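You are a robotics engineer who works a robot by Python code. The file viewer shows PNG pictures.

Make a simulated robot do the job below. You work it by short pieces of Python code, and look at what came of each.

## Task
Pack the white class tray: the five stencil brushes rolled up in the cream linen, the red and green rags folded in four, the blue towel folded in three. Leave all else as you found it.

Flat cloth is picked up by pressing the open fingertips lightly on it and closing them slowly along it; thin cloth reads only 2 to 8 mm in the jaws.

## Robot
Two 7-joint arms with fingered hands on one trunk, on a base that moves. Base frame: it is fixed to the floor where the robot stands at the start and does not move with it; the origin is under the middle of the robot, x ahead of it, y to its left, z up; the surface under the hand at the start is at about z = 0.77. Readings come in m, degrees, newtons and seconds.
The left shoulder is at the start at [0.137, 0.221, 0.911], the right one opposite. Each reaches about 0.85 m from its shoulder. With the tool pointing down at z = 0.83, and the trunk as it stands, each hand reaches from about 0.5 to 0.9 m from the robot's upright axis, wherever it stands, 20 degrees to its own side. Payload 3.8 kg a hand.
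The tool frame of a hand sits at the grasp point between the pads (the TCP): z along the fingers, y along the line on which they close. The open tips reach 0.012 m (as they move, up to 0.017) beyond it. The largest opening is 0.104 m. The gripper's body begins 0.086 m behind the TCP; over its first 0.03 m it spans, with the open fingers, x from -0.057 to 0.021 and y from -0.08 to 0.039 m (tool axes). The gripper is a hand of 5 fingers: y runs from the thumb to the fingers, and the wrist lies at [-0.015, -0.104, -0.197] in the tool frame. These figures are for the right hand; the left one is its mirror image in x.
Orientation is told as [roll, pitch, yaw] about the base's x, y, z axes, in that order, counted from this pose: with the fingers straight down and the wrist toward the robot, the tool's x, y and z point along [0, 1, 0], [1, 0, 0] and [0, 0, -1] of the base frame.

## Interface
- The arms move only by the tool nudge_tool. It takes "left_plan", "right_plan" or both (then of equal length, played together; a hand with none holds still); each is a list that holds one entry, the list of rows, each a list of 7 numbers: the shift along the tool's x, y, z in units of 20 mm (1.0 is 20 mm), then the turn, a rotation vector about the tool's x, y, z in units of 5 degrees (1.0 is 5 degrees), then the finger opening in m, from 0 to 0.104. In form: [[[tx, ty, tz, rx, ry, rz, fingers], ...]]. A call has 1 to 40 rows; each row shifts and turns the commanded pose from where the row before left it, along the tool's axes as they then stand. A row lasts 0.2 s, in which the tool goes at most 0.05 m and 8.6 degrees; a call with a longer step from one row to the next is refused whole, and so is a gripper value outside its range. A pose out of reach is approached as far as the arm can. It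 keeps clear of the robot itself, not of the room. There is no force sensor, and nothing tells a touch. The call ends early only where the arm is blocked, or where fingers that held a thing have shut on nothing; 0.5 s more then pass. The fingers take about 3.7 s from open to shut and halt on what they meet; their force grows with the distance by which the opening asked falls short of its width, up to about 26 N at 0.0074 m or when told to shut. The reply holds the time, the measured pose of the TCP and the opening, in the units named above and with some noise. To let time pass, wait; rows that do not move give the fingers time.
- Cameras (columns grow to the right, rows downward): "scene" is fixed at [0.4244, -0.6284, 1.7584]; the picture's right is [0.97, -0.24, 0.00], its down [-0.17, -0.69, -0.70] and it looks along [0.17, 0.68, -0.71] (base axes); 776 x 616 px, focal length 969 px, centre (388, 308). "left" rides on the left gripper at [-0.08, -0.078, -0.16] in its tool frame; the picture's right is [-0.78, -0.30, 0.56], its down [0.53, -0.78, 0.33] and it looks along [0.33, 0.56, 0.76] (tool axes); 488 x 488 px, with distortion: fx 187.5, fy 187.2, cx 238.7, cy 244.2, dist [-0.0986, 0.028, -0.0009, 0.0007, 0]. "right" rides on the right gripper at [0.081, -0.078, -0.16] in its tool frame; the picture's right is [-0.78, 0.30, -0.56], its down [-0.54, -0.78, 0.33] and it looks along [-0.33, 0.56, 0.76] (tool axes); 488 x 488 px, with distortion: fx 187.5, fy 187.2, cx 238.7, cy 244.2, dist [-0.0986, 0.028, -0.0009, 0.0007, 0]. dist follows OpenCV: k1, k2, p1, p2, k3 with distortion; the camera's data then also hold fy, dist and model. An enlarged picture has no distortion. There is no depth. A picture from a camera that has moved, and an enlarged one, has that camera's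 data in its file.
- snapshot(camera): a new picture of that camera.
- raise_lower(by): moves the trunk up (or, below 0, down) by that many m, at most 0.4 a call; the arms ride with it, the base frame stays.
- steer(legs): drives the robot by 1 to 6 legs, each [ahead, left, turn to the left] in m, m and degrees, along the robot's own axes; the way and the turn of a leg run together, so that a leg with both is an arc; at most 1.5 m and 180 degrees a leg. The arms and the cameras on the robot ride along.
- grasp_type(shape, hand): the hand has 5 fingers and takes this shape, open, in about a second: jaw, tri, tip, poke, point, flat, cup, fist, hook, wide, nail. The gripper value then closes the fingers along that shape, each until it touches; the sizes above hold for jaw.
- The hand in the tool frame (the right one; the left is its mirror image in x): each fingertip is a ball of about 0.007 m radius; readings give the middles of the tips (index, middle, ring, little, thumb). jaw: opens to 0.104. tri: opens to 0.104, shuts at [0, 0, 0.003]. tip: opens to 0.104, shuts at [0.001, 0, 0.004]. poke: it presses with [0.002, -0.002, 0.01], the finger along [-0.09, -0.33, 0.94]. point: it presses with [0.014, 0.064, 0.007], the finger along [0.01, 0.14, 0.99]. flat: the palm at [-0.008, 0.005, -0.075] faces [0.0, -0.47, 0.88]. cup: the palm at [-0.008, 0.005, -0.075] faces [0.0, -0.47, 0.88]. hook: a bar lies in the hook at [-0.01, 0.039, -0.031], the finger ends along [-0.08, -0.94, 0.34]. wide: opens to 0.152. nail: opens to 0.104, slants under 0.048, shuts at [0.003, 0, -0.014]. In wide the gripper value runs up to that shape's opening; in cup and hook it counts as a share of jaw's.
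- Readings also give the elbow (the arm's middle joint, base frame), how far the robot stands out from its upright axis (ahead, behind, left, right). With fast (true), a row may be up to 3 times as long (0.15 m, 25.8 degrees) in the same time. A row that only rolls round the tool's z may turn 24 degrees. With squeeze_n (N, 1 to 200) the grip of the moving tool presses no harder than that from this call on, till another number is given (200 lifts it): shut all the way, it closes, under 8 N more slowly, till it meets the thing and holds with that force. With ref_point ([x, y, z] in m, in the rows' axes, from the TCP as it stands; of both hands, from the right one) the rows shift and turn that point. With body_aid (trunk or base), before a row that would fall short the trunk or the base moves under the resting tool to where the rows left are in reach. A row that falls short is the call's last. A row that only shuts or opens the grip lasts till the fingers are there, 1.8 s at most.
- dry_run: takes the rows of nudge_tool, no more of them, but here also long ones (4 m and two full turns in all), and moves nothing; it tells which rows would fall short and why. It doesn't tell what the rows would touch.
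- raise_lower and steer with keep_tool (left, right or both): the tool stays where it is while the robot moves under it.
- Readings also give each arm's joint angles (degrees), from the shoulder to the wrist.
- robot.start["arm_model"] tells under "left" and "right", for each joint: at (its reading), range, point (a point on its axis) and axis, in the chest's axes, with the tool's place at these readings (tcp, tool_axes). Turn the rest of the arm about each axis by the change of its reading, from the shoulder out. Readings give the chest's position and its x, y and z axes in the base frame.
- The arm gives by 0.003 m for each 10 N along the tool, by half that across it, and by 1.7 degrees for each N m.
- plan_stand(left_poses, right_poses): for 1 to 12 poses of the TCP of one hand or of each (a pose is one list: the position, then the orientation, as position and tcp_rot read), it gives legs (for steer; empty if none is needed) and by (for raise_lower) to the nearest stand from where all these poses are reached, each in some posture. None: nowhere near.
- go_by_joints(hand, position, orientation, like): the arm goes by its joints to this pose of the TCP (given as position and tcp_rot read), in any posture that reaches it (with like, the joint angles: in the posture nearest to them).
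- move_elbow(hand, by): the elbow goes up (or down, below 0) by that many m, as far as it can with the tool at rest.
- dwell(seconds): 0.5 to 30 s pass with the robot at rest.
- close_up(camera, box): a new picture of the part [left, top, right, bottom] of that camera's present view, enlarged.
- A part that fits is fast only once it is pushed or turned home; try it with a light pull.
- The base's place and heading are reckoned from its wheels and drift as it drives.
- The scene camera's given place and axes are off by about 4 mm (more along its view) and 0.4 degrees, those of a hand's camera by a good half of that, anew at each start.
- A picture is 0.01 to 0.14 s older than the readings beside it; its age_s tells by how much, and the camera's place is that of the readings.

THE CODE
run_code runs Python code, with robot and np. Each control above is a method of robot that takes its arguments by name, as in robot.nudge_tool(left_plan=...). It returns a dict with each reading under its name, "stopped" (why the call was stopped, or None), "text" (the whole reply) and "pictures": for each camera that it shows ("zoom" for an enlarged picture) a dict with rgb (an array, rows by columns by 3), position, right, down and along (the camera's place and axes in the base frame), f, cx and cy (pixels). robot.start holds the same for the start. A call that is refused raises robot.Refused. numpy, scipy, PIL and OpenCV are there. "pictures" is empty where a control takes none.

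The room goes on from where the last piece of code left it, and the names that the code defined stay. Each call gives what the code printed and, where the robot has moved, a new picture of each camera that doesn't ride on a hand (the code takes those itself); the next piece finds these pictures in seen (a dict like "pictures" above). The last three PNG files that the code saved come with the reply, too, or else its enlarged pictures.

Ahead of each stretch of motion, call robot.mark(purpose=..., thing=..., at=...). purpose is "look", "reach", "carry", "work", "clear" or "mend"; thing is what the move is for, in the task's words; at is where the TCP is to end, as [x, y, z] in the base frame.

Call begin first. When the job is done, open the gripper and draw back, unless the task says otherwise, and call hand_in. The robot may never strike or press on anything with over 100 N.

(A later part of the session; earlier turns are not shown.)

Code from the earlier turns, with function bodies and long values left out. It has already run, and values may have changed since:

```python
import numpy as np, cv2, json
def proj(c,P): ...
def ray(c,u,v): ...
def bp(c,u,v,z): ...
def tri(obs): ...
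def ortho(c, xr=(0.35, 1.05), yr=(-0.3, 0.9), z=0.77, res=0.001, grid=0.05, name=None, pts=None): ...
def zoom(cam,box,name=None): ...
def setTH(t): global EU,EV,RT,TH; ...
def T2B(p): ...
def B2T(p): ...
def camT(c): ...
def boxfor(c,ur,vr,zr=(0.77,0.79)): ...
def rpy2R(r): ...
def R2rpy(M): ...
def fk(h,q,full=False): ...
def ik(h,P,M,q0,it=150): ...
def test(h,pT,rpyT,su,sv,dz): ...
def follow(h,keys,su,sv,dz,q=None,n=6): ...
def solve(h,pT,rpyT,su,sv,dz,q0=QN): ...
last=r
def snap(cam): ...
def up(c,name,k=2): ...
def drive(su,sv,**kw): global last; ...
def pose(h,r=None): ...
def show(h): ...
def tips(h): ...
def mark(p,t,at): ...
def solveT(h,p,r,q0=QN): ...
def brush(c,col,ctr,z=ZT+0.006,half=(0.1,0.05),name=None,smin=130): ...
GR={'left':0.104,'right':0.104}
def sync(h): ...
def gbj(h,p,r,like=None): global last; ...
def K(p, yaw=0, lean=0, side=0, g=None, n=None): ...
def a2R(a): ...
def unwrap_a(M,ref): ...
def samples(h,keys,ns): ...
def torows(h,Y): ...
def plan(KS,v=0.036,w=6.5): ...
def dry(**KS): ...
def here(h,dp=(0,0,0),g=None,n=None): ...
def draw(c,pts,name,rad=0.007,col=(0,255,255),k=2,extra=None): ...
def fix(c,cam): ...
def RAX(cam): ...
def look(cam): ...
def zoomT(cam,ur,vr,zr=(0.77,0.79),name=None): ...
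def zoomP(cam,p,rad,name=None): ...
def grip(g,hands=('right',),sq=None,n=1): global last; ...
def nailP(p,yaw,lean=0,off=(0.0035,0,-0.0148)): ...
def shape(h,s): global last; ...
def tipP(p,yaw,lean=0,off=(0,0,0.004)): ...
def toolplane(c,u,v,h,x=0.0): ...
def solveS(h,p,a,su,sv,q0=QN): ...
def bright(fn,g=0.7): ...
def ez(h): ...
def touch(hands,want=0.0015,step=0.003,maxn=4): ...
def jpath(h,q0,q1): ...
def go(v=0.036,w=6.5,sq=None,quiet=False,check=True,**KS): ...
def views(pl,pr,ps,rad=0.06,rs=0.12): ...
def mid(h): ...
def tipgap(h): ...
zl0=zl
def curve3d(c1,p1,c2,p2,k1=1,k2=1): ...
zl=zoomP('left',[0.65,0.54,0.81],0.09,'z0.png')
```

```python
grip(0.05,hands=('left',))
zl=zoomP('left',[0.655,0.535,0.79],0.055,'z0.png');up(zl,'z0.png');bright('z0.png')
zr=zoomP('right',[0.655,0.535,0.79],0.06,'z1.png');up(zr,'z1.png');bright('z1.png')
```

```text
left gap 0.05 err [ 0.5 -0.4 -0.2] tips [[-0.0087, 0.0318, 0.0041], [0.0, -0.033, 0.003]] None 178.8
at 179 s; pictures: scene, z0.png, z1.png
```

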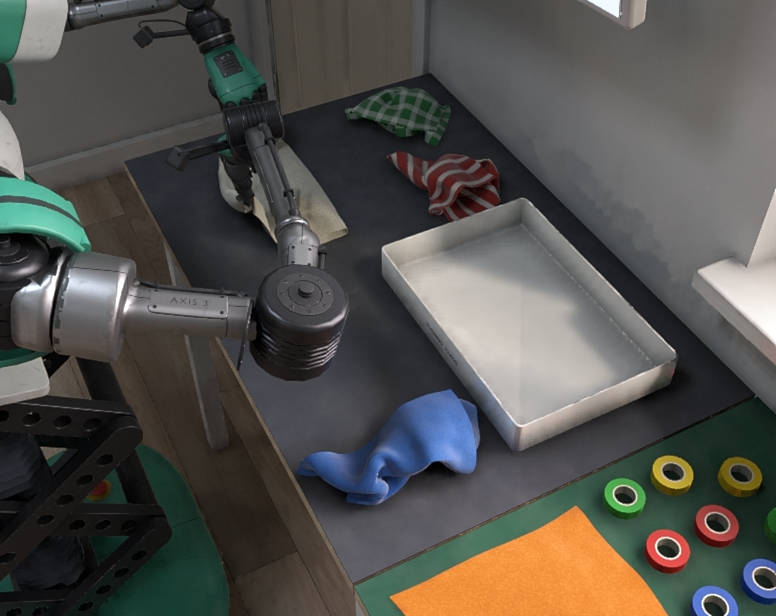

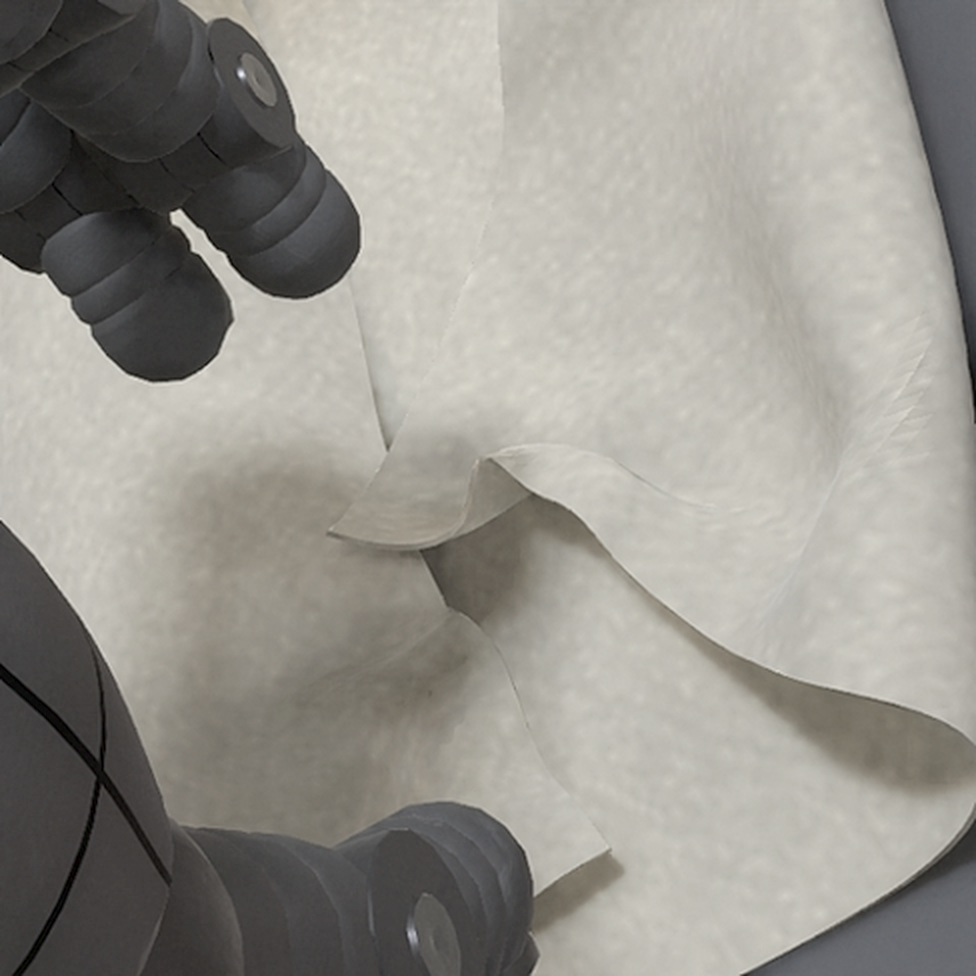

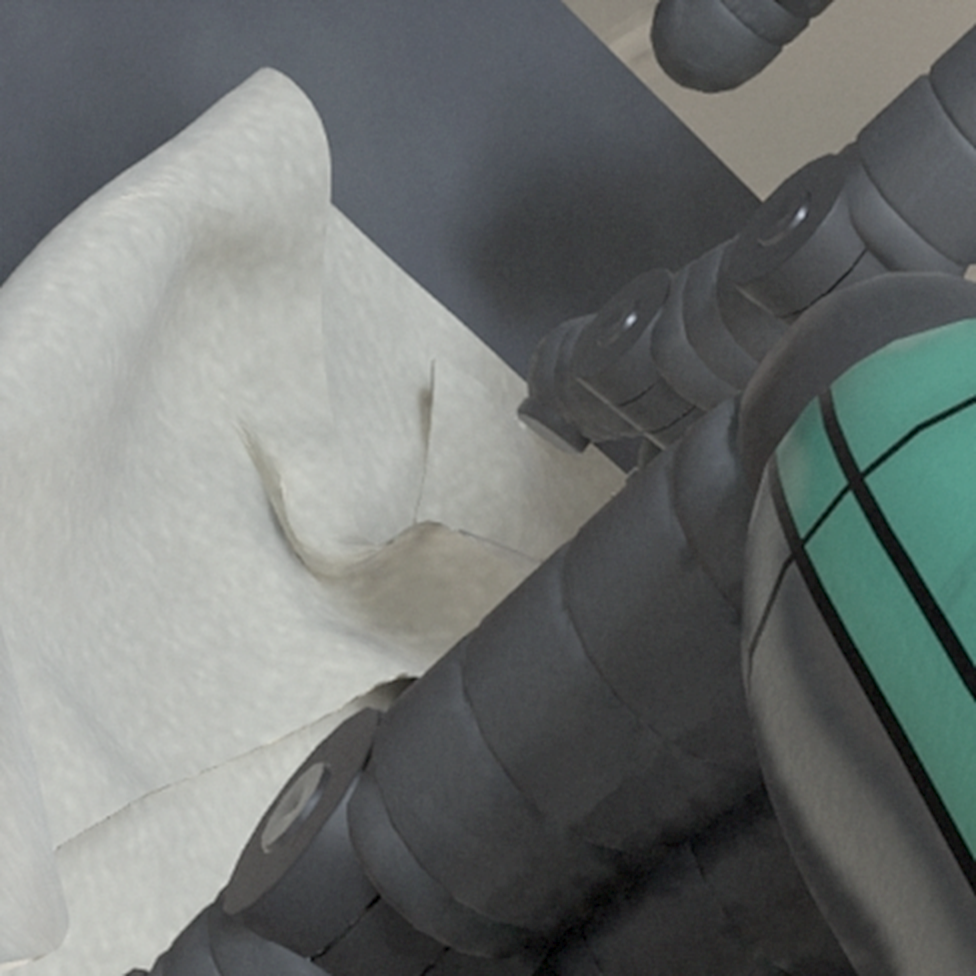

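```python
print(tri([(zl,485/2,460/2),(zr,335/2,572/2)]),tri([(zl,609/2,849/2),(zr,433/2,362/2)]))
curve3d(zl,[(380,548),(420,549),(462,520),(485,460),(560,505),(620,568),(690,630)],zr,[(540,562),(430,523),(385,545),(335,572),(345,520),(335,440),(326,350),(330,210)],2,2)
ortho(zl,(0.60,0.70),(0.47,0.59),z=0.778,res=0.00015,grid=0.01,name='o1.png');bright('o1.png',1.5)
```

```text
(array([0.65468606, 0.52662712, 0.77405711]), array([0.0072, 0.0072])) (array([0.66144979, 0.57376085, 0.76927064]), array([0.0054, 0.0054]))
(np.float64(380.0), np.float64(548.0)) [0.6693 0.5351 0.7888] 0.0027 at 0.0
(np.float64(420.0), np.float64(549.0)) [0.668  0.5361 0.7867] 0.0004 at 0.0
(np.float64(462.0), np.float64(520.0)) [0.6624 0.5349 0.7853] 0.0 at 0.3
(np.float64(485.0), np.float64(460.0)) [0.6557 0.5307 0.7872] 0.0 at 0.6
(np.float64(560.0), np.float64(505.0)) [0.6541 0.5356 0.7762] 0.0 at 1.4
(np.float64(620.0), np.float64(568.0)) [0.6574 0.5401 0.7602] 0.0 at 2.7
(np.float64(690.0), np.float64(630.0)) [0.6515 0.5514 0.7604] 0.0 at 4.5
at 179 s; pictures: o1.png
```

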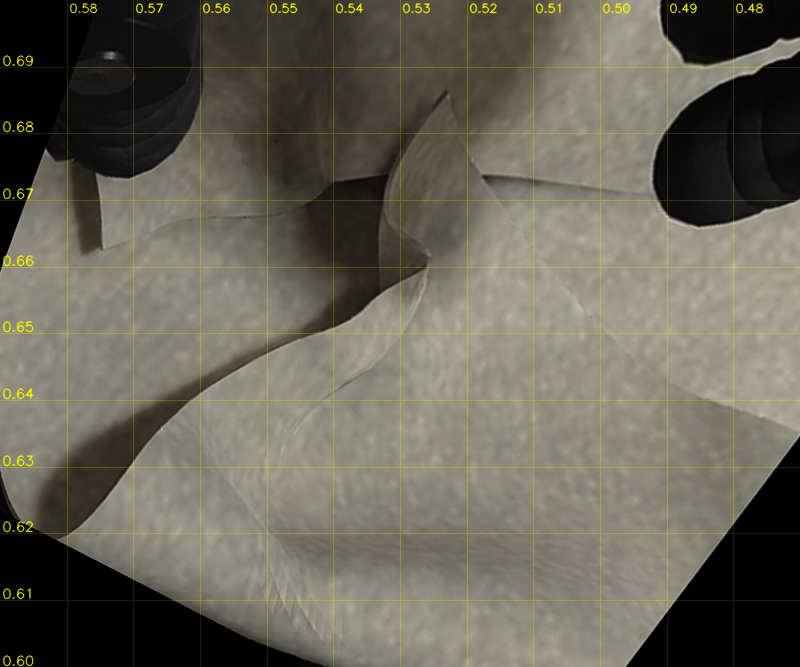

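```python
shape('left','tip')
yw=-108;dy=np.array([np.cos(np.radians(yw)),np.sin(np.radians(yw)),0])
C=np.array([0.640,0.510,0.7845])-0.0225*dy
go(left=[K(C+[0,0.004,0.035],-104,2,5,g=0.045,n=11),K(C+[0,0,0.008],yw,3,4,g=0.031,n=3),K(C,yw,3,4,n=2)])
touch(('left',),want=0.002)
zl=zoomP('left',[0.65,0.53,0.785],0.05,'z1.png');bright('z1.png')
go(sq=12,left=[here('left',0.0145*dy,g=0.0,n=9)])
print(tipgap('left'))
zl=zoomP('left',[0.65,0.53,0.785],0.05,'z0.png');up(zl,'z0.png');bright('z0.png')
zr=zoomP('right',[0.65,0.52,0.79],0.05,'z2.png');bright('z2.png')
```

```text
left tip None [[-0.0008, 0.0581, 0.0035], [0.0082, -0.0044, -0.0418], [0.0249, -0.0068, -0.0552], [0.036, -0.0088, -0.0609], [0.0, -0.0589, 0.0018]]
left [0.6477 0.5313 0.7865] [   4.     3.  -107.8] gap 0.0292 q [47.9, 53.7, -36.7, 94.3, 95.2, -89.1, -82.8] elbow [0.37 0.73 0.96] t 183.9
   err mm [ 0.7 -0.1  2. ] rows 16
left touch z [0.6477 0.5313 0.7865] e 2.0
left [0.6429 0.5172 0.7848] [   3.9    3.  -107.8] gap 0.0116 q [47.5, 53.1, -37.2, 96.4, 94.4, -88.2, -80.7] elbow [0.37 0.73 0.96] t 186.4
   err mm [ 0.4 -0.4  0.3] rows 9
0.0129
at 187 s; pictures: scene, z1.png, z0.png, z2.png
```

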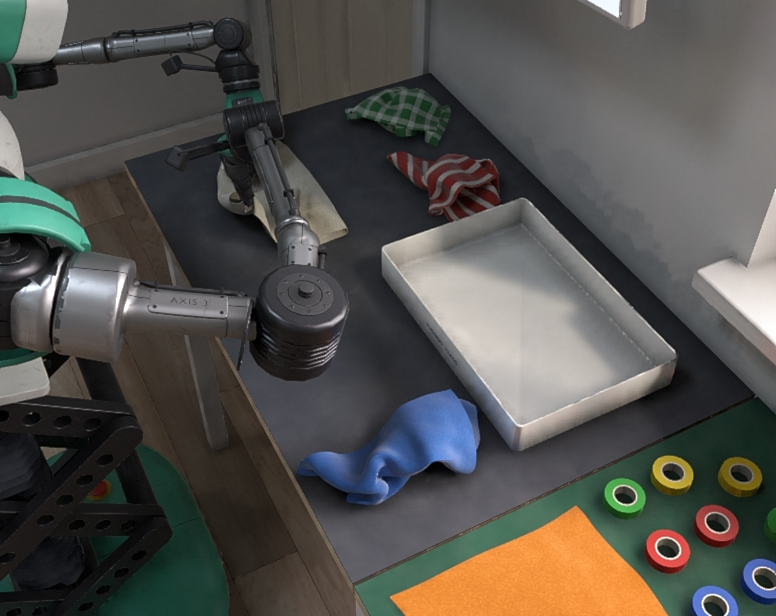

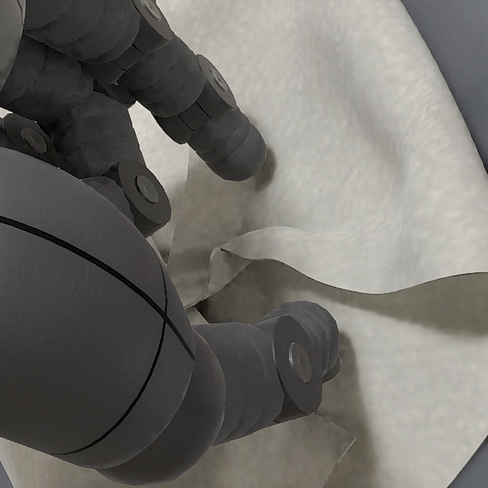

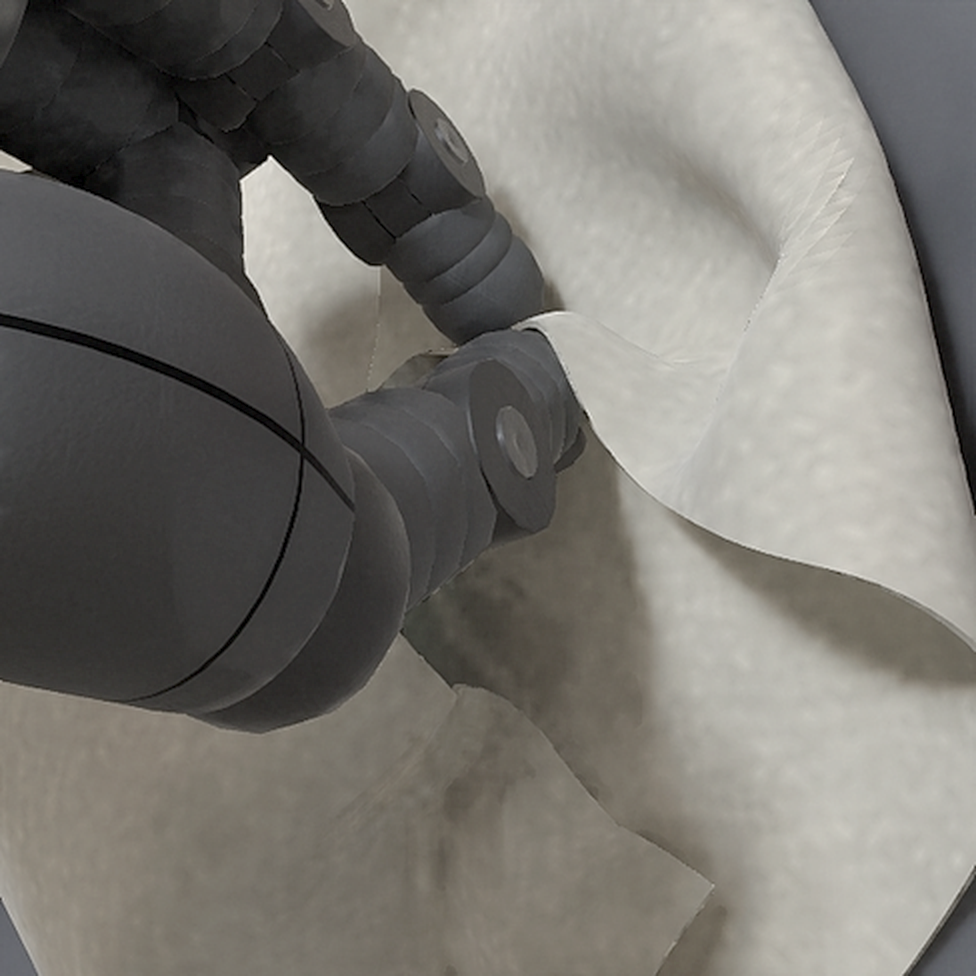

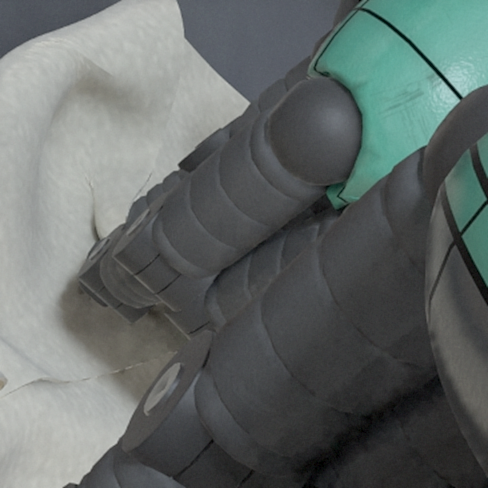

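```python
mark('work','cream linen over the brushes',[0.66,0.374,0.885])
go(left=[K([0.642,0.522,0.805],-106,2,4,n=3),K([0.645,0.55,0.85],-98,0,2,n=4),K([0.665,0.565,0.865],-92,0,0,n=3)],right=[K([0.592,0.372,0.862],88,0,-4,n=3),K([0.635,0.373,0.88],88,0,0,n=4),K([0.675,0.374,0.885],88,0,3,n=3)])
print(tipgap('left'),tipgap('right'))
views([0.67,0.52,0.83],[0.67,0.42,0.84],[0.68,0.47,0.82],rad=0.12,rs=0.13)
```

```text
left [0.6651 0.5651 0.8649] [ -0.1   0.2 -92.1] gap 0.0116 q [54.1, 57.8, -32.2, 92.2, 101.7, -92.1, -67.6] elbow [0.37 0.75 0.99] t 188.9
   err mm [ 0.1  0.1 -0.1] rows 10
right [0.6759 0.3736 0.8844] [ 3.2 -0.2 88. ] gap 0.002 q [88.9, 19.8, -76.4, 84.0, 96.8, -65.8, -28.0] elbow [ 0.52 -0.01  1.04] t 188.9
   err mm [ 0.9 -0.4 -0.6] rows 10
0.0129 0.014
at 189 s; pictures: scene, z0.png, z1.png, z2.png
```

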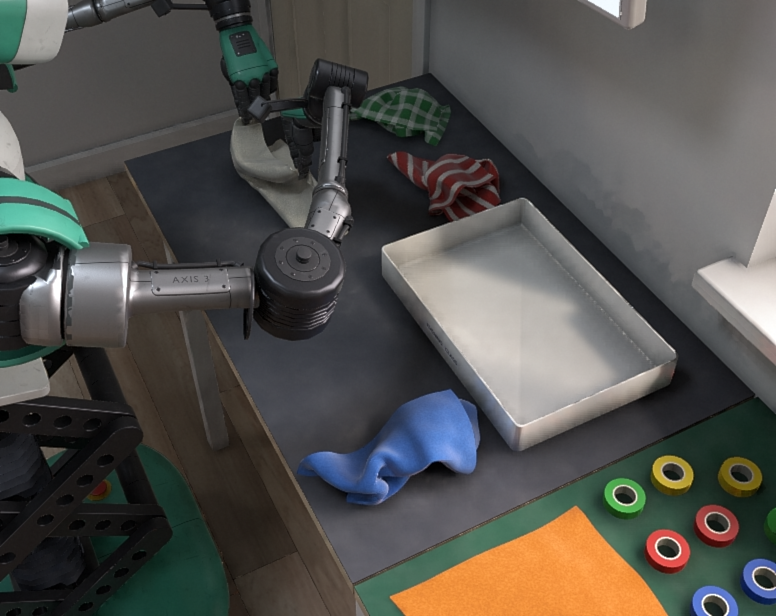

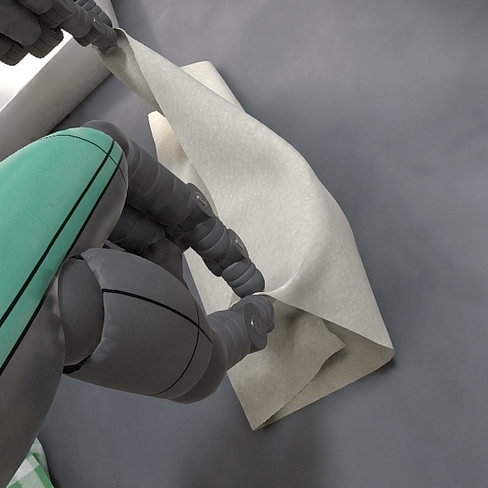

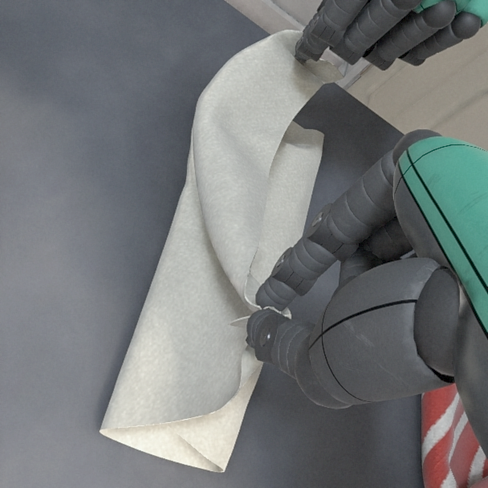

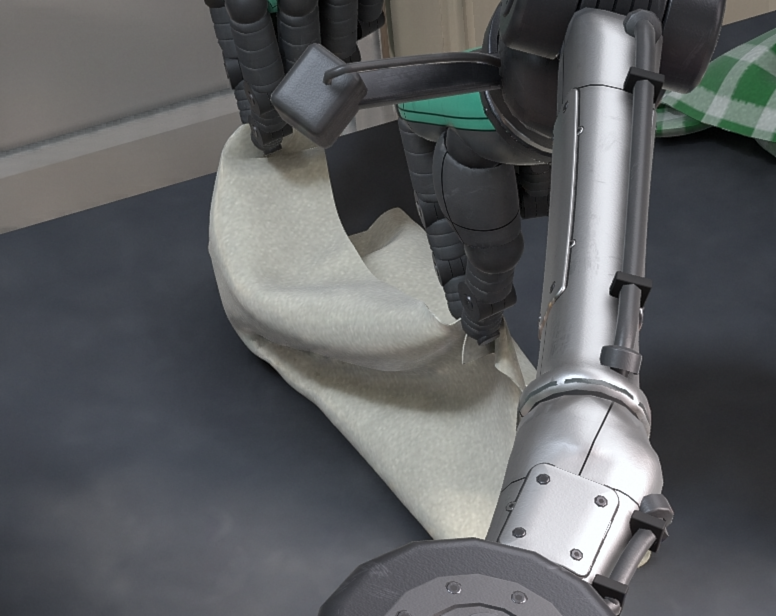

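```python
mark('work','cream linen over the brushes',[0.79,0.37,0.80])
go(left=[K([0.725,0.572,0.845],-90,0,0,n=4),K([0.768,0.576,0.803],-90,0,4,n=5)],right=[K([0.745,0.372,0.858],88,0,5,n=4),K([0.792,0.370,0.80],88,0,-1,n=5)])
print(tipgap('left'),tipgap('right'))
views([0.72,0.53,0.79],[0.73,0.42,0.79],[0.72,0.46,0.79],rad=0.12,rs=0.13)
```

```text
left [0.7681 0.5756 0.803 ] [  3.9  -0.1 -90. ] gap 0.0116 q [65.1, 40.6, -37.9, 60.5, 90.3, -89.7, -84.3] elbow [0.44 0.68 0.98] t 191.4
   err mm [ 0.1 -0.4  0. ] rows 9
right [0.7918 0.3697 0.7992] [-0.9 -0.  88. ] gap 0.0003 q [85.0, 0.9, -73.4, 39.9, 97.6, -65.0, -58.8] elbow [0.52 0.09 1.02] t 191.4
   err mm [-0.2 -0.3 -0.8] rows 9
0.0129 0.0141
at 192 s; pictures: scene, z0.png, z1.png, z2.png
```

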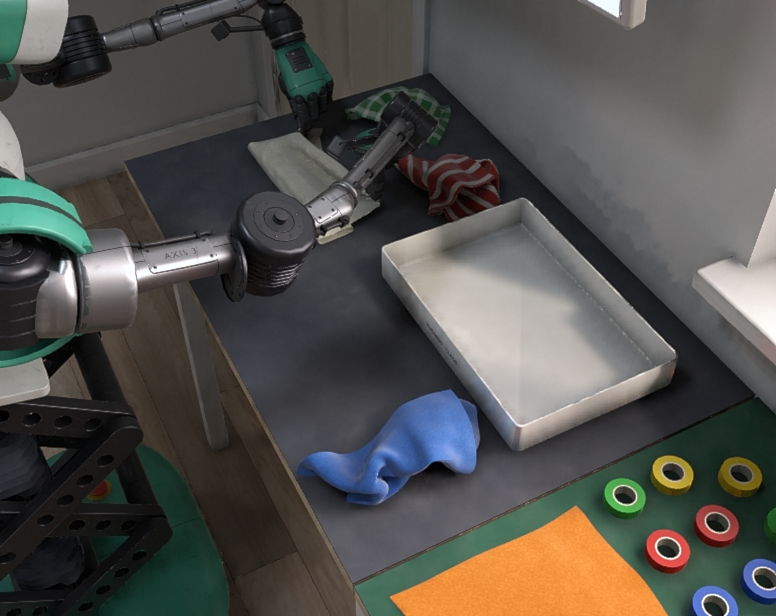

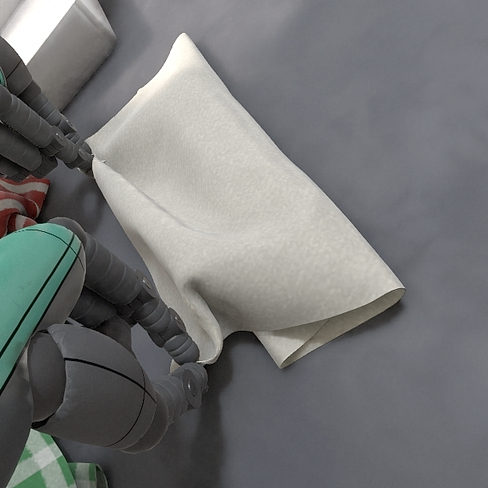

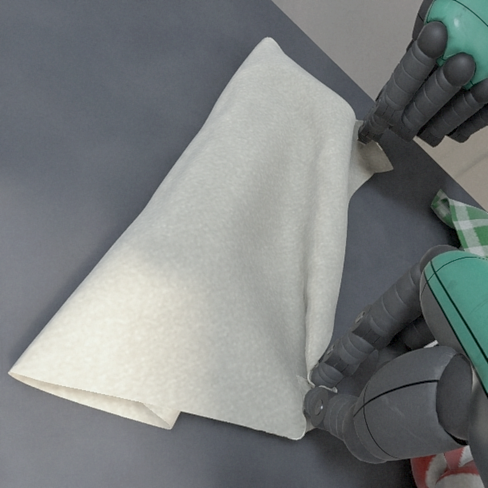

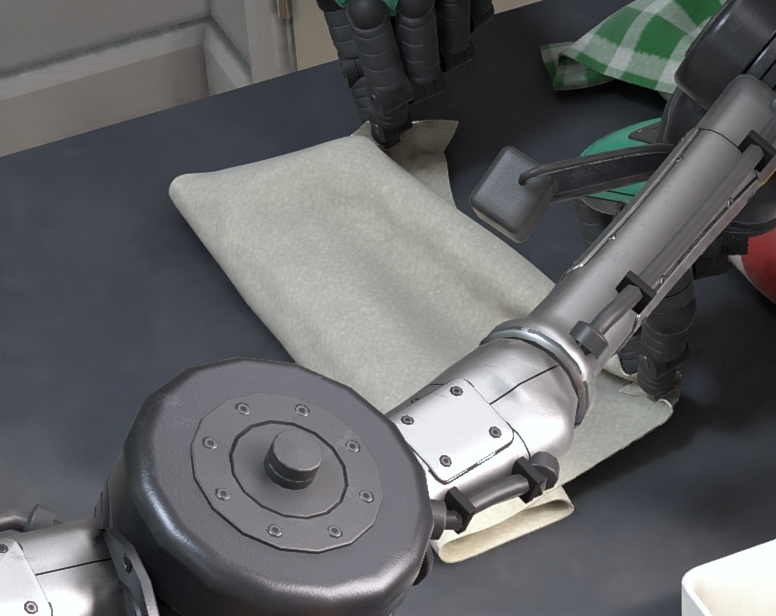

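```python
KL=[K([0.783,0.578,0.797],-90,0,6,n=3),K([0.790,0.583,0.796],-90,0,7,g=0.022,n=4),K([0.80,0.592,0.83],-88,0,10,g=0.035,n=3)]
KR=[K([0.801,0.367,0.792],88,0,-4,n=3),K([0.810,0.360,0.791],88,0,-7,g=0.022,n=4),K([0.815,0.352,0.83],86,0,-12,g=0.035,n=3)]
go(left=KL,right=KR)
views(None,None,[0.73,0.46,0.79],rs=0.13)
ortho(look('left'),(0.62,0.86),(0.30,0.64),z=0.785,res=0.0004,grid=0.02,name='o1.png')
ortho(look('right'),(0.62,0.86),(0.30,0.64),z=0.78,res=0.0004,grid=0.02,name='o2.png');
```

```text
left [0.8002 0.5925 0.8301] [  9.7   0.  -87.9] gap 0.0333 q [68.9, 39.7, -36.4, 56.4, 88.4, -87.7, -87.2] elbow [0.45 0.68 0.99] t 194.1
   err mm [0.2 0.5 0.1] rows 10
right [0.8152 0.3519 0.8295] [-11.8  -0.1  85.7] gap 0.036 q [87.3, 10.2, -77.2, 55.5, 92.7, -56.5, -52.0] elbow [0.53 0.04 1.03] t 194.1
   err mm [ 0.2 -0.1 -0.5] rows 10
at 194 s; pictures: scene, z2.png, o1.png, o2.png
```

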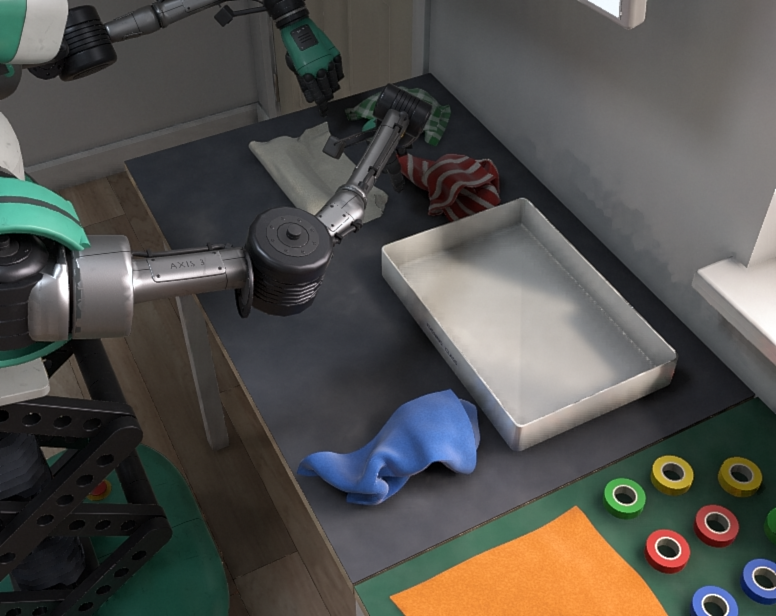

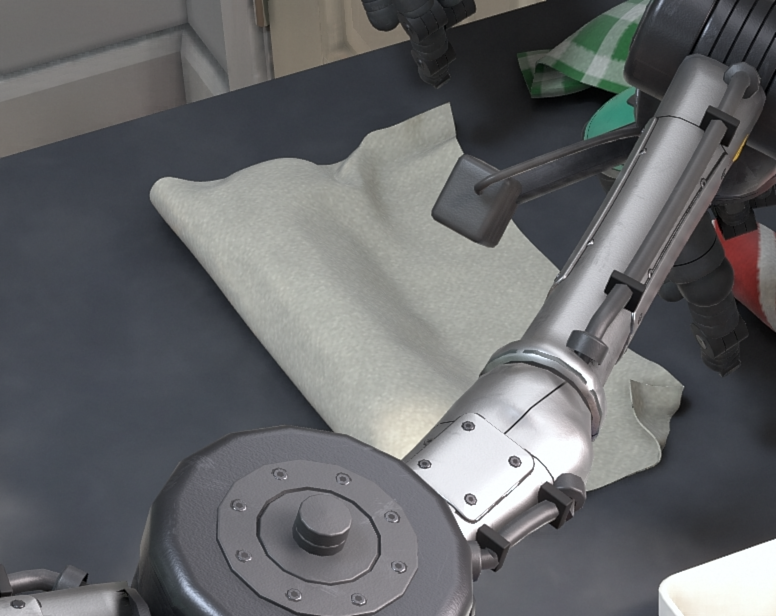

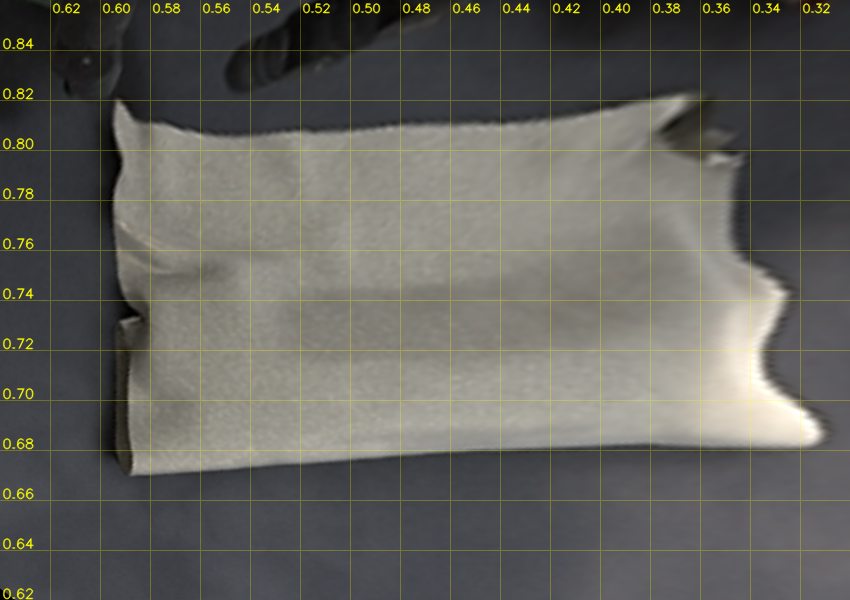

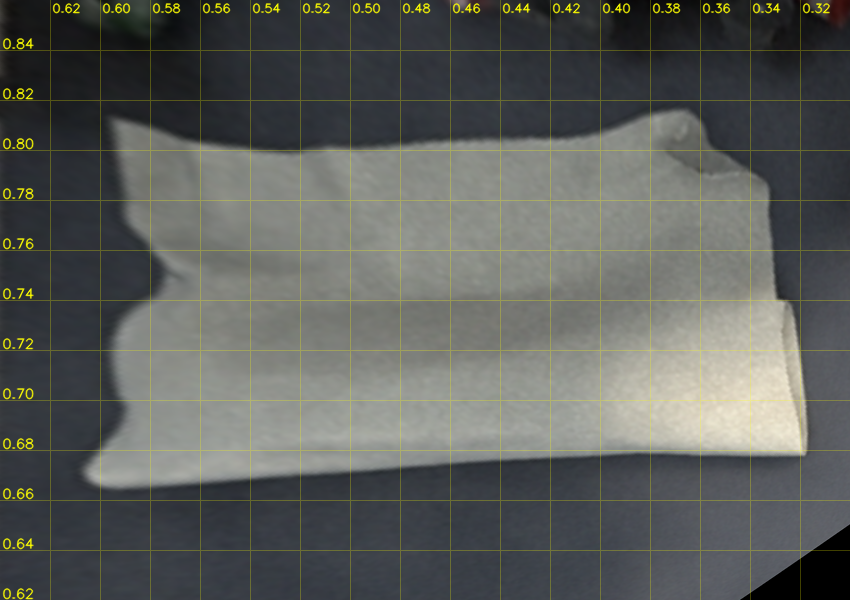

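```python
mark('reach','linen roll',[0.706,0.465,0.785])
go(right=[K([0.79,0.38,0.85],66,2,-8,g=0.05),K([0.706,0.465,0.845],2,8,0,g=0.085)])
shape('right','jaw')
zl=zoomP('left',[0.72,0.47,0.79],0.12,'z0.png');up(zl,'z0.png')
ortho(look('right'),(0.62,0.86),(0.30,0.64),z=0.78,res=0.0004,grid=0.02,name='o2.png',pts=tips('right'));bright('o2.png')
zoomP('scene',[0.71,0.38,0.79],0.08,'z2.png');
```

```text
right [0.7063 0.4648 0.8449] [-0.2  7.9  2.1] gap 0.0833 q [96.2, -8.0, -91.1, 67.9, 57.0, -80.4, 76.9] elbow [0.52 0.14 1.07] t 197.3
   err mm [ 0.3 -0.2 -0.1] rows 15
right jaw None [[0.0062, 0.0588, 0.0028], [-0.0114, 0.0515, 0.0043], [-0.0272, 0.0527, 0.0012], [-0.0443, 0.0502, -0.0147], [0.0, -0.0585, 0.0018]]
at 198 s; pictures: scene, z0.png, o2.png, z2.png
```

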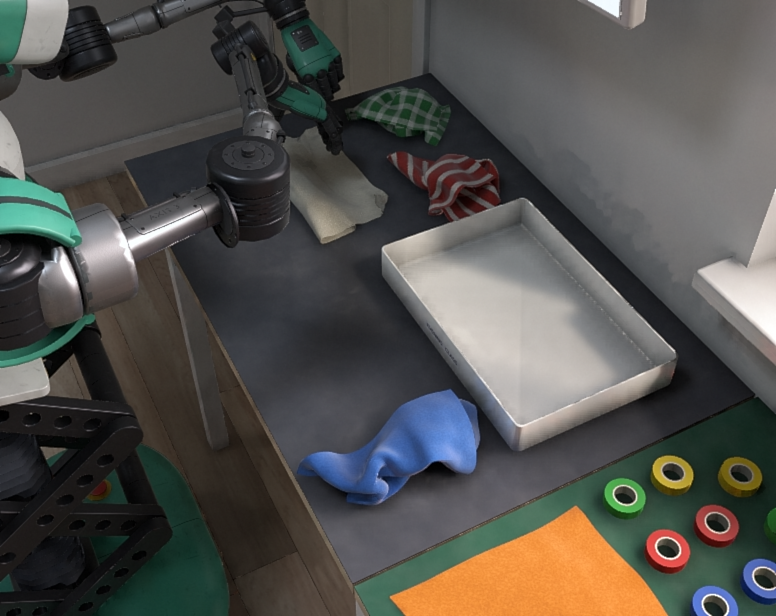

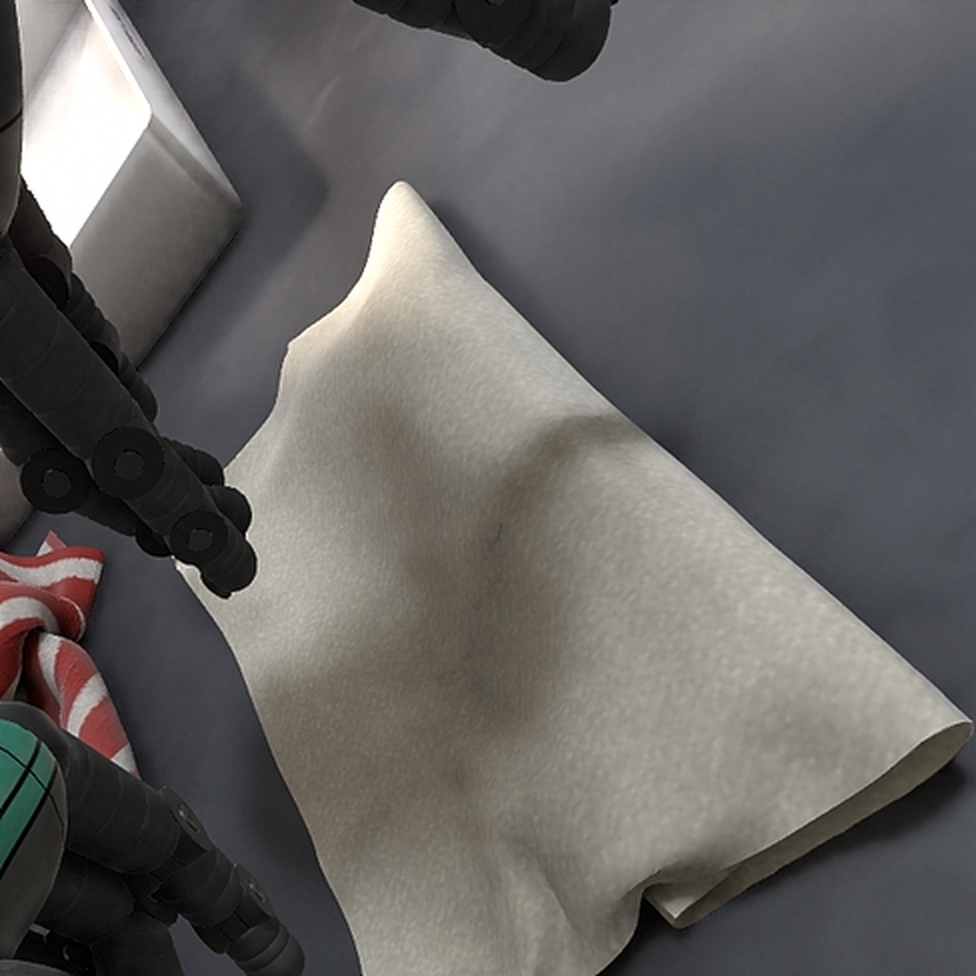

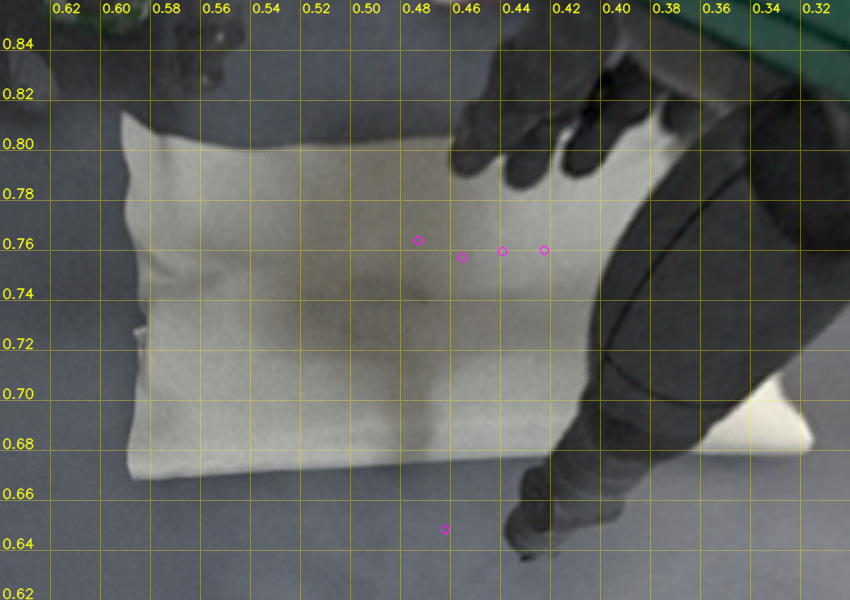

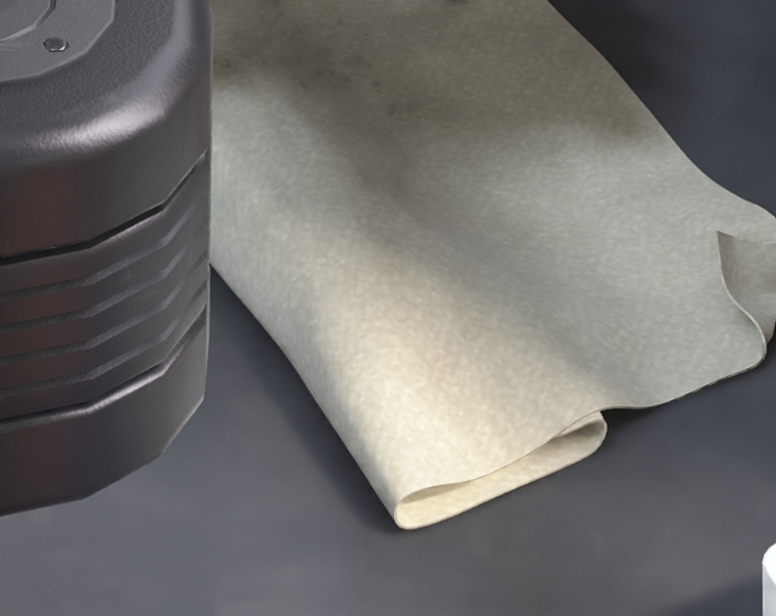

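```python
go(right=[K([0.706,0.465,0.805],2,5,0,g=0.078,n=5),K([0.706,0.465,0.7842],2,3,0,g=0.07,n=3)])
go(sq=8,right=[here('right',(0,0,-0.001),g=0.0,n=15)])
print(last['right_fingertips'])
zl=zoomP('left',[0.71,0.48,0.79],0.11,'z0.png');up(zl,'z0.png');bright('z0.png')
zr=zoomP('right',[0.71,0.49,0.79],0.1,'z1.png');bright('z1.png')
zoomP('scene',[0.71,0.40,0.79],0.09,'z2.png');
```

```text
right [0.7067 0.465  0.7835] [-0.1  3.   1.9] gap 0.0728 q [87.6, -7.8, -93.4, 69.0, 43.9, -77.1, 81.8] elbow [0.52 0.13 1.03] t 200.5
   err mm [ 0.7 -0.  -0.7] rows 8
right [0.7066 0.4647 0.7853] [0.  2.9 2. ] gap 0.0384 q [87.8, -7.7, -93.3, 69.2, 43.9, -77.2, 81.8] elbow [0.52 0.13 1.03] t 204.5
   err mm [ 0.6 -0.3  2.1] rows 15
[[0.0054, 0.0283, 0.0029], [-0.011, 0.0265, 0.0035], [-0.0266, 0.0243, 0.0012], [-0.0433, 0.0237, -0.0114], [0.0002, -0.0267, 0.0027]]
at 205 s; pictures: scene, z0.png, z1.png, z2.png
```

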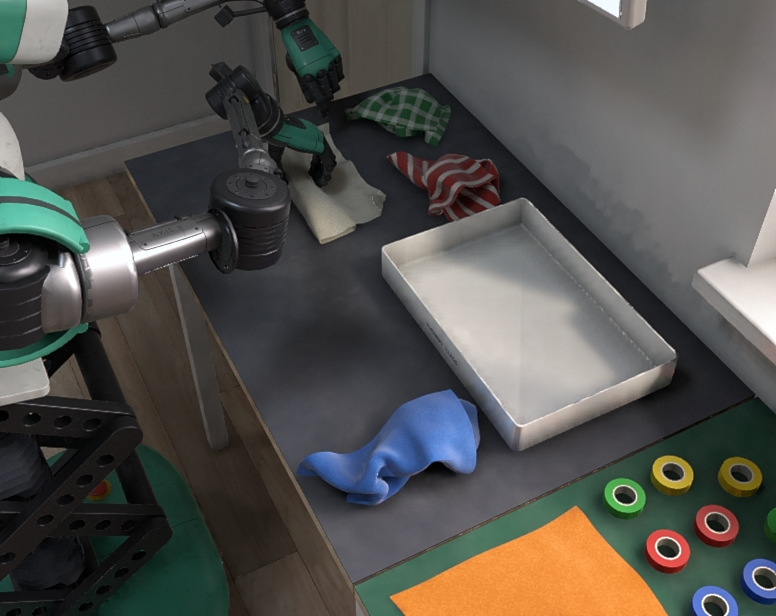

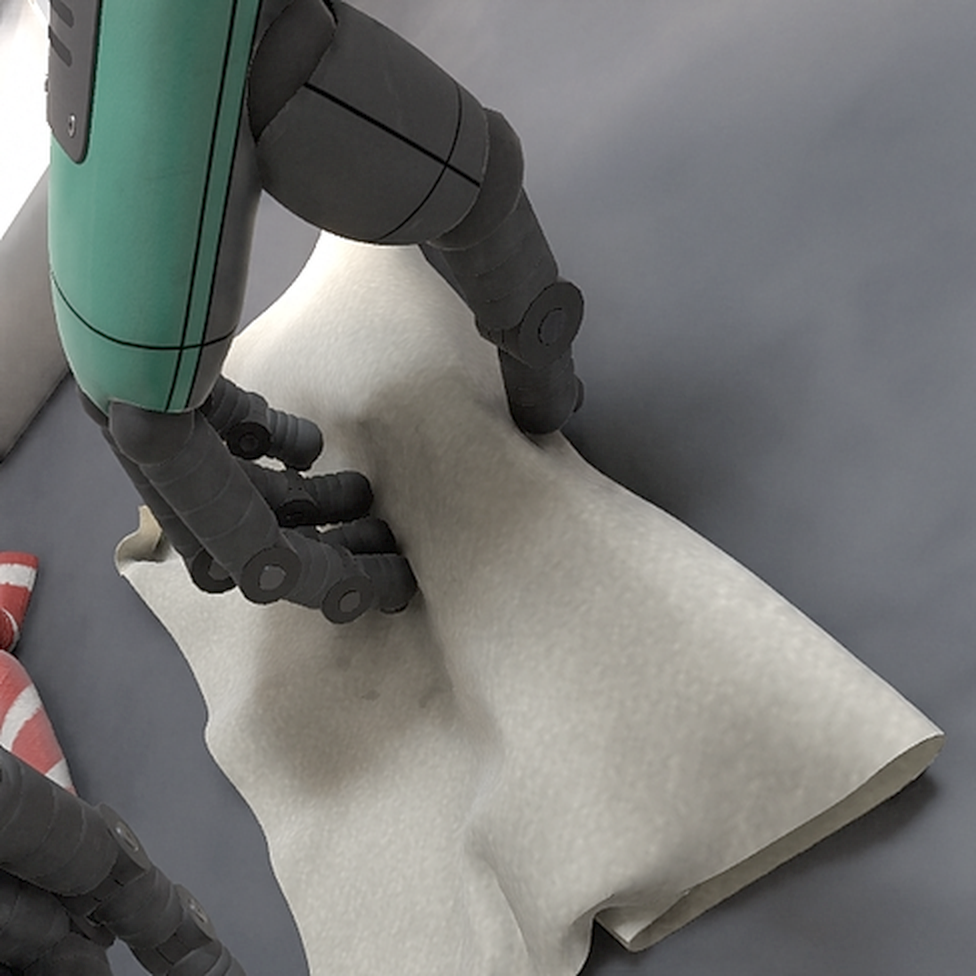

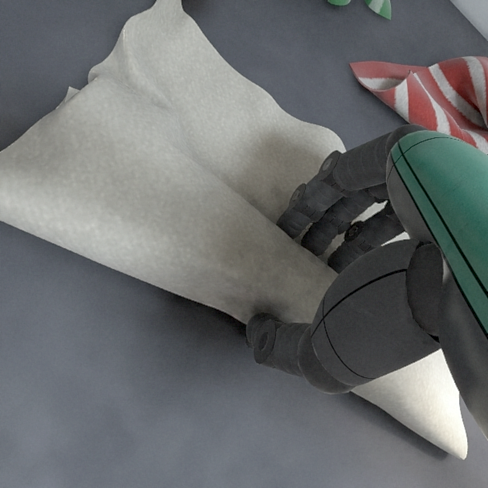

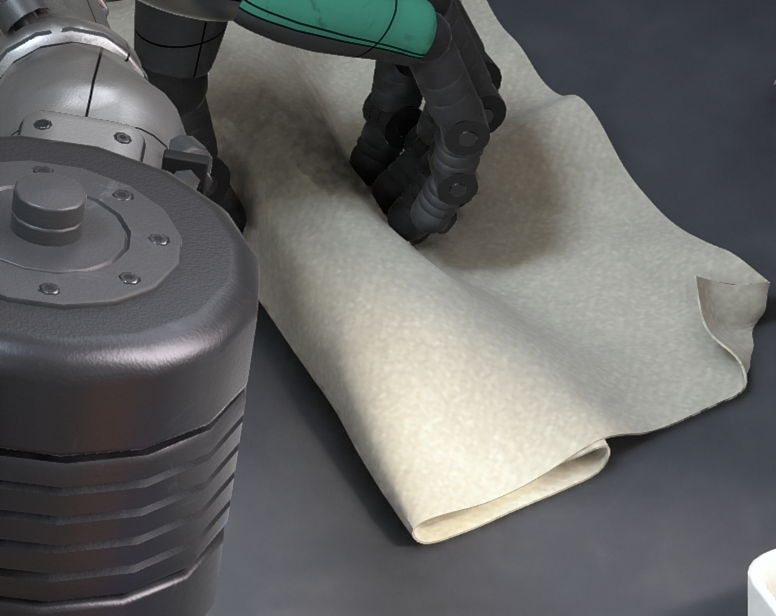

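```python
go(right=[K([0.7055,0.465,0.7835],2,1,0,g=0.054,n=3),K([0.7055,0.465,0.778],2,-2,0,n=2)])
touch(('right',),want=0.0015)
go(sq=8,right=[here('right',(0,0,0),g=0.0,n=10)])
print(last['right_fingertips'],tips('right')[:,2].round(4))
zl=zoomP('left',[0.71,0.48,0.79],0.11,'z0.png');bright('z0.png')
zr=zoomP('right',[0.71,0.49,0.79],0.1,'z1.png');bright('z1.png')
```

```text
right [0.7052 0.4645 0.7802] [ 0.1 -1.9  2.1] gap 0.053 q [85.0, -6.6, -93.0, 72.8, 35.8, -78.3, 84.7] elbow [0.51 0.13 1.02] t 205.9
   err mm [-0.3 -0.5  2.2] rows 5
right touch z [0.7052 0.4645 0.7802] e 2.2
right [0.7056 0.4649 0.7801] [ 0.  -1.9  2. ] gap 0.0425 q [85.0, -6.7, -93.0, 72.7, 35.7, -78.3, 84.7] elbow [0.51 0.13 1.01] t 208.3
   err mm [ 0.1 -0.1  2.1] rows 10
[[0.006, 0.0299, 0.004], [-0.0111, 0.0289, 0.0039], [-0.0283, 0.025, 0.0009], [-0.043, 0.026, -0.0118], [0.0, -0.0275, 0.0032]] [0.7771 0.7772 0.78   0.7928 0.776 ]
at 208 s; pictures: scene, z0.png, z1.png
```

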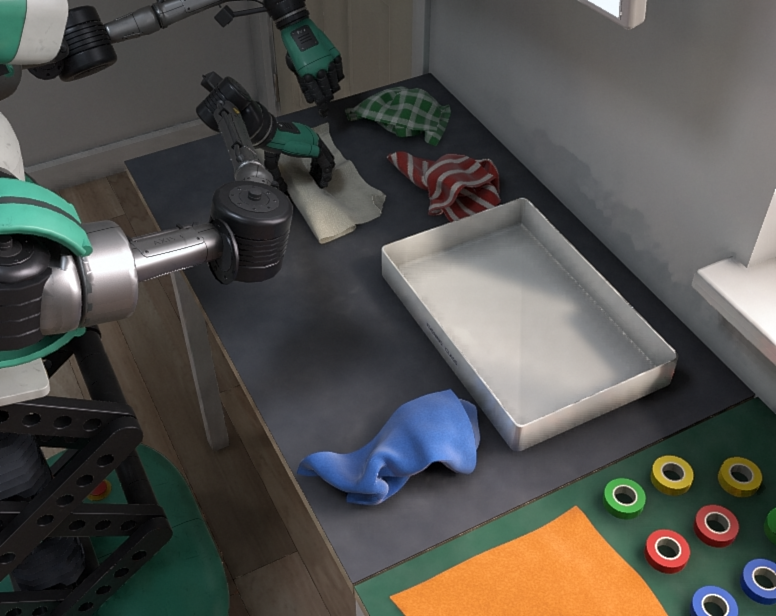

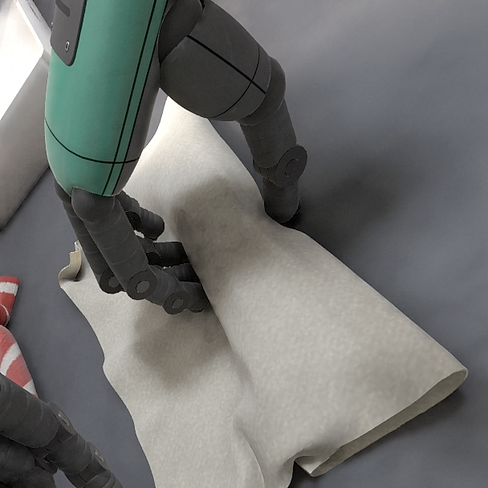

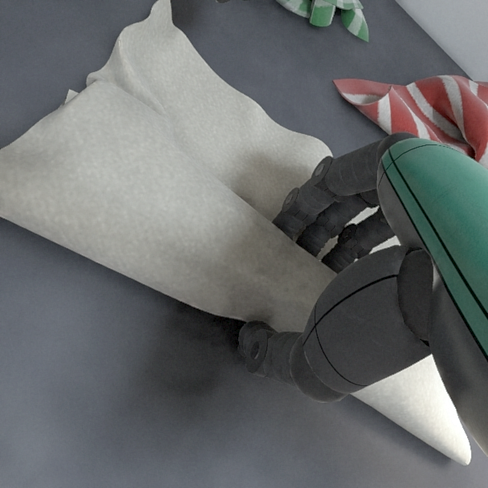

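```python
mark('work','linen roll',[0.70,0.45,0.85])
go(right=[K([0.7055,0.465,0.80],2,-2,0,n=4),K([0.70,0.455,0.85],2,-6,0,n=5)])
print(last['right_fingertips'])
zl=zoomP('left',[0.71,0.47,0.83],0.13,'z0.png');bright('z0.png')
zr=zoomP('right',[0.71,0.49,0.84],0.11,'z1.png');bright('z1.png')
zoomP('scene',[0.71,0.42,0.83],0.11,'z2.png');
```

```text
STOPPED stopped in row 7 (right hand): the held thing left the tool; the commanded pose is now the measured one
right [0.7025 0.4603 0.8264] [ 0.1 -3.5  2.2] gap 0.0218 q [88.2, -4.5, -89.7, 78.8, 36.5, -83.4, 84.3] elbow [0.52 0.12 1.03] t 209.9
Traceback (most recent call last):
  File "code75", line 3, in <module>
    go(right=[K([0.7055,0.465,0.80],2,-2,0,n=4),K([0.70,0.455,0.85],2,-6,0,n=5)])
    ~~^^^^^^^^^^^^^^^^^^^^^^^^^^^^^^^^^^^^^^^^^^^^^^^^^^^^^^^^^^^^^^^^^^^^^^^^^^^
  File "code49", line 10, in go
    _go(v=v,w=w,sq=sq,quiet=quiet,**KS)
    ~~~^^^^^^^^^^^^^^^^^^^^^^^^^^^^^^^^
  File "code13", line 64, in go
    raise RuntimeError('stopped')
RuntimeError: stopped
at 210 s; pictures: scene
```

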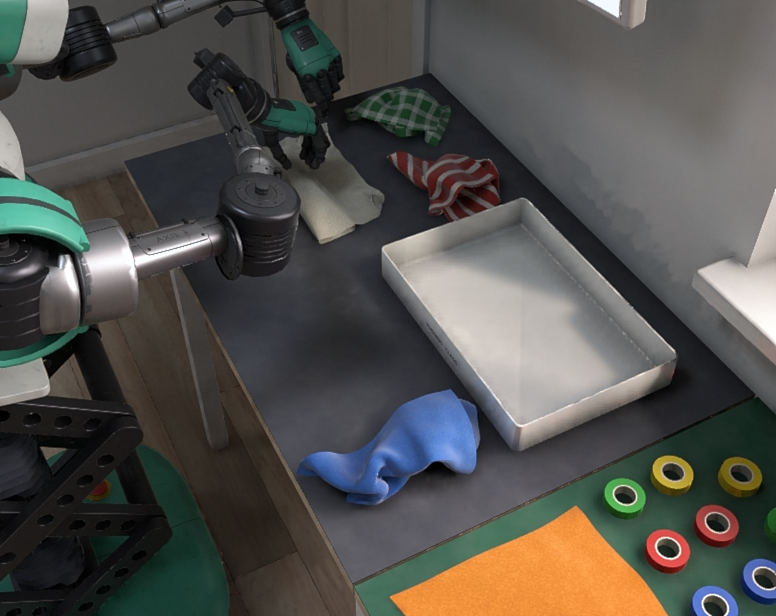

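```python
GR['right']=0.0
print(last['right_fingertips'])
zl=zoomP('left',[0.71,0.47,0.80],0.12,'z0.png');up(zl,'z0.png');bright('z0.png')
zr=zoomP('right',[0.71,0.49,0.79],0.11,'z1.png');bright('z1.png')
zoomP('scene',[0.71,0.42,0.80],0.10,'z2.png');
```

```text
[[0.0065, 0.0176, 0.0039], [-0.0108, 0.0201, 0.0036], [-0.0261, 0.0193, -0.0001], [-0.0427, 0.0167, -0.0115], [0.0003, -0.017, 0.0025]]
at 210 s; pictures: z0.png, z1.png, z2.png
```

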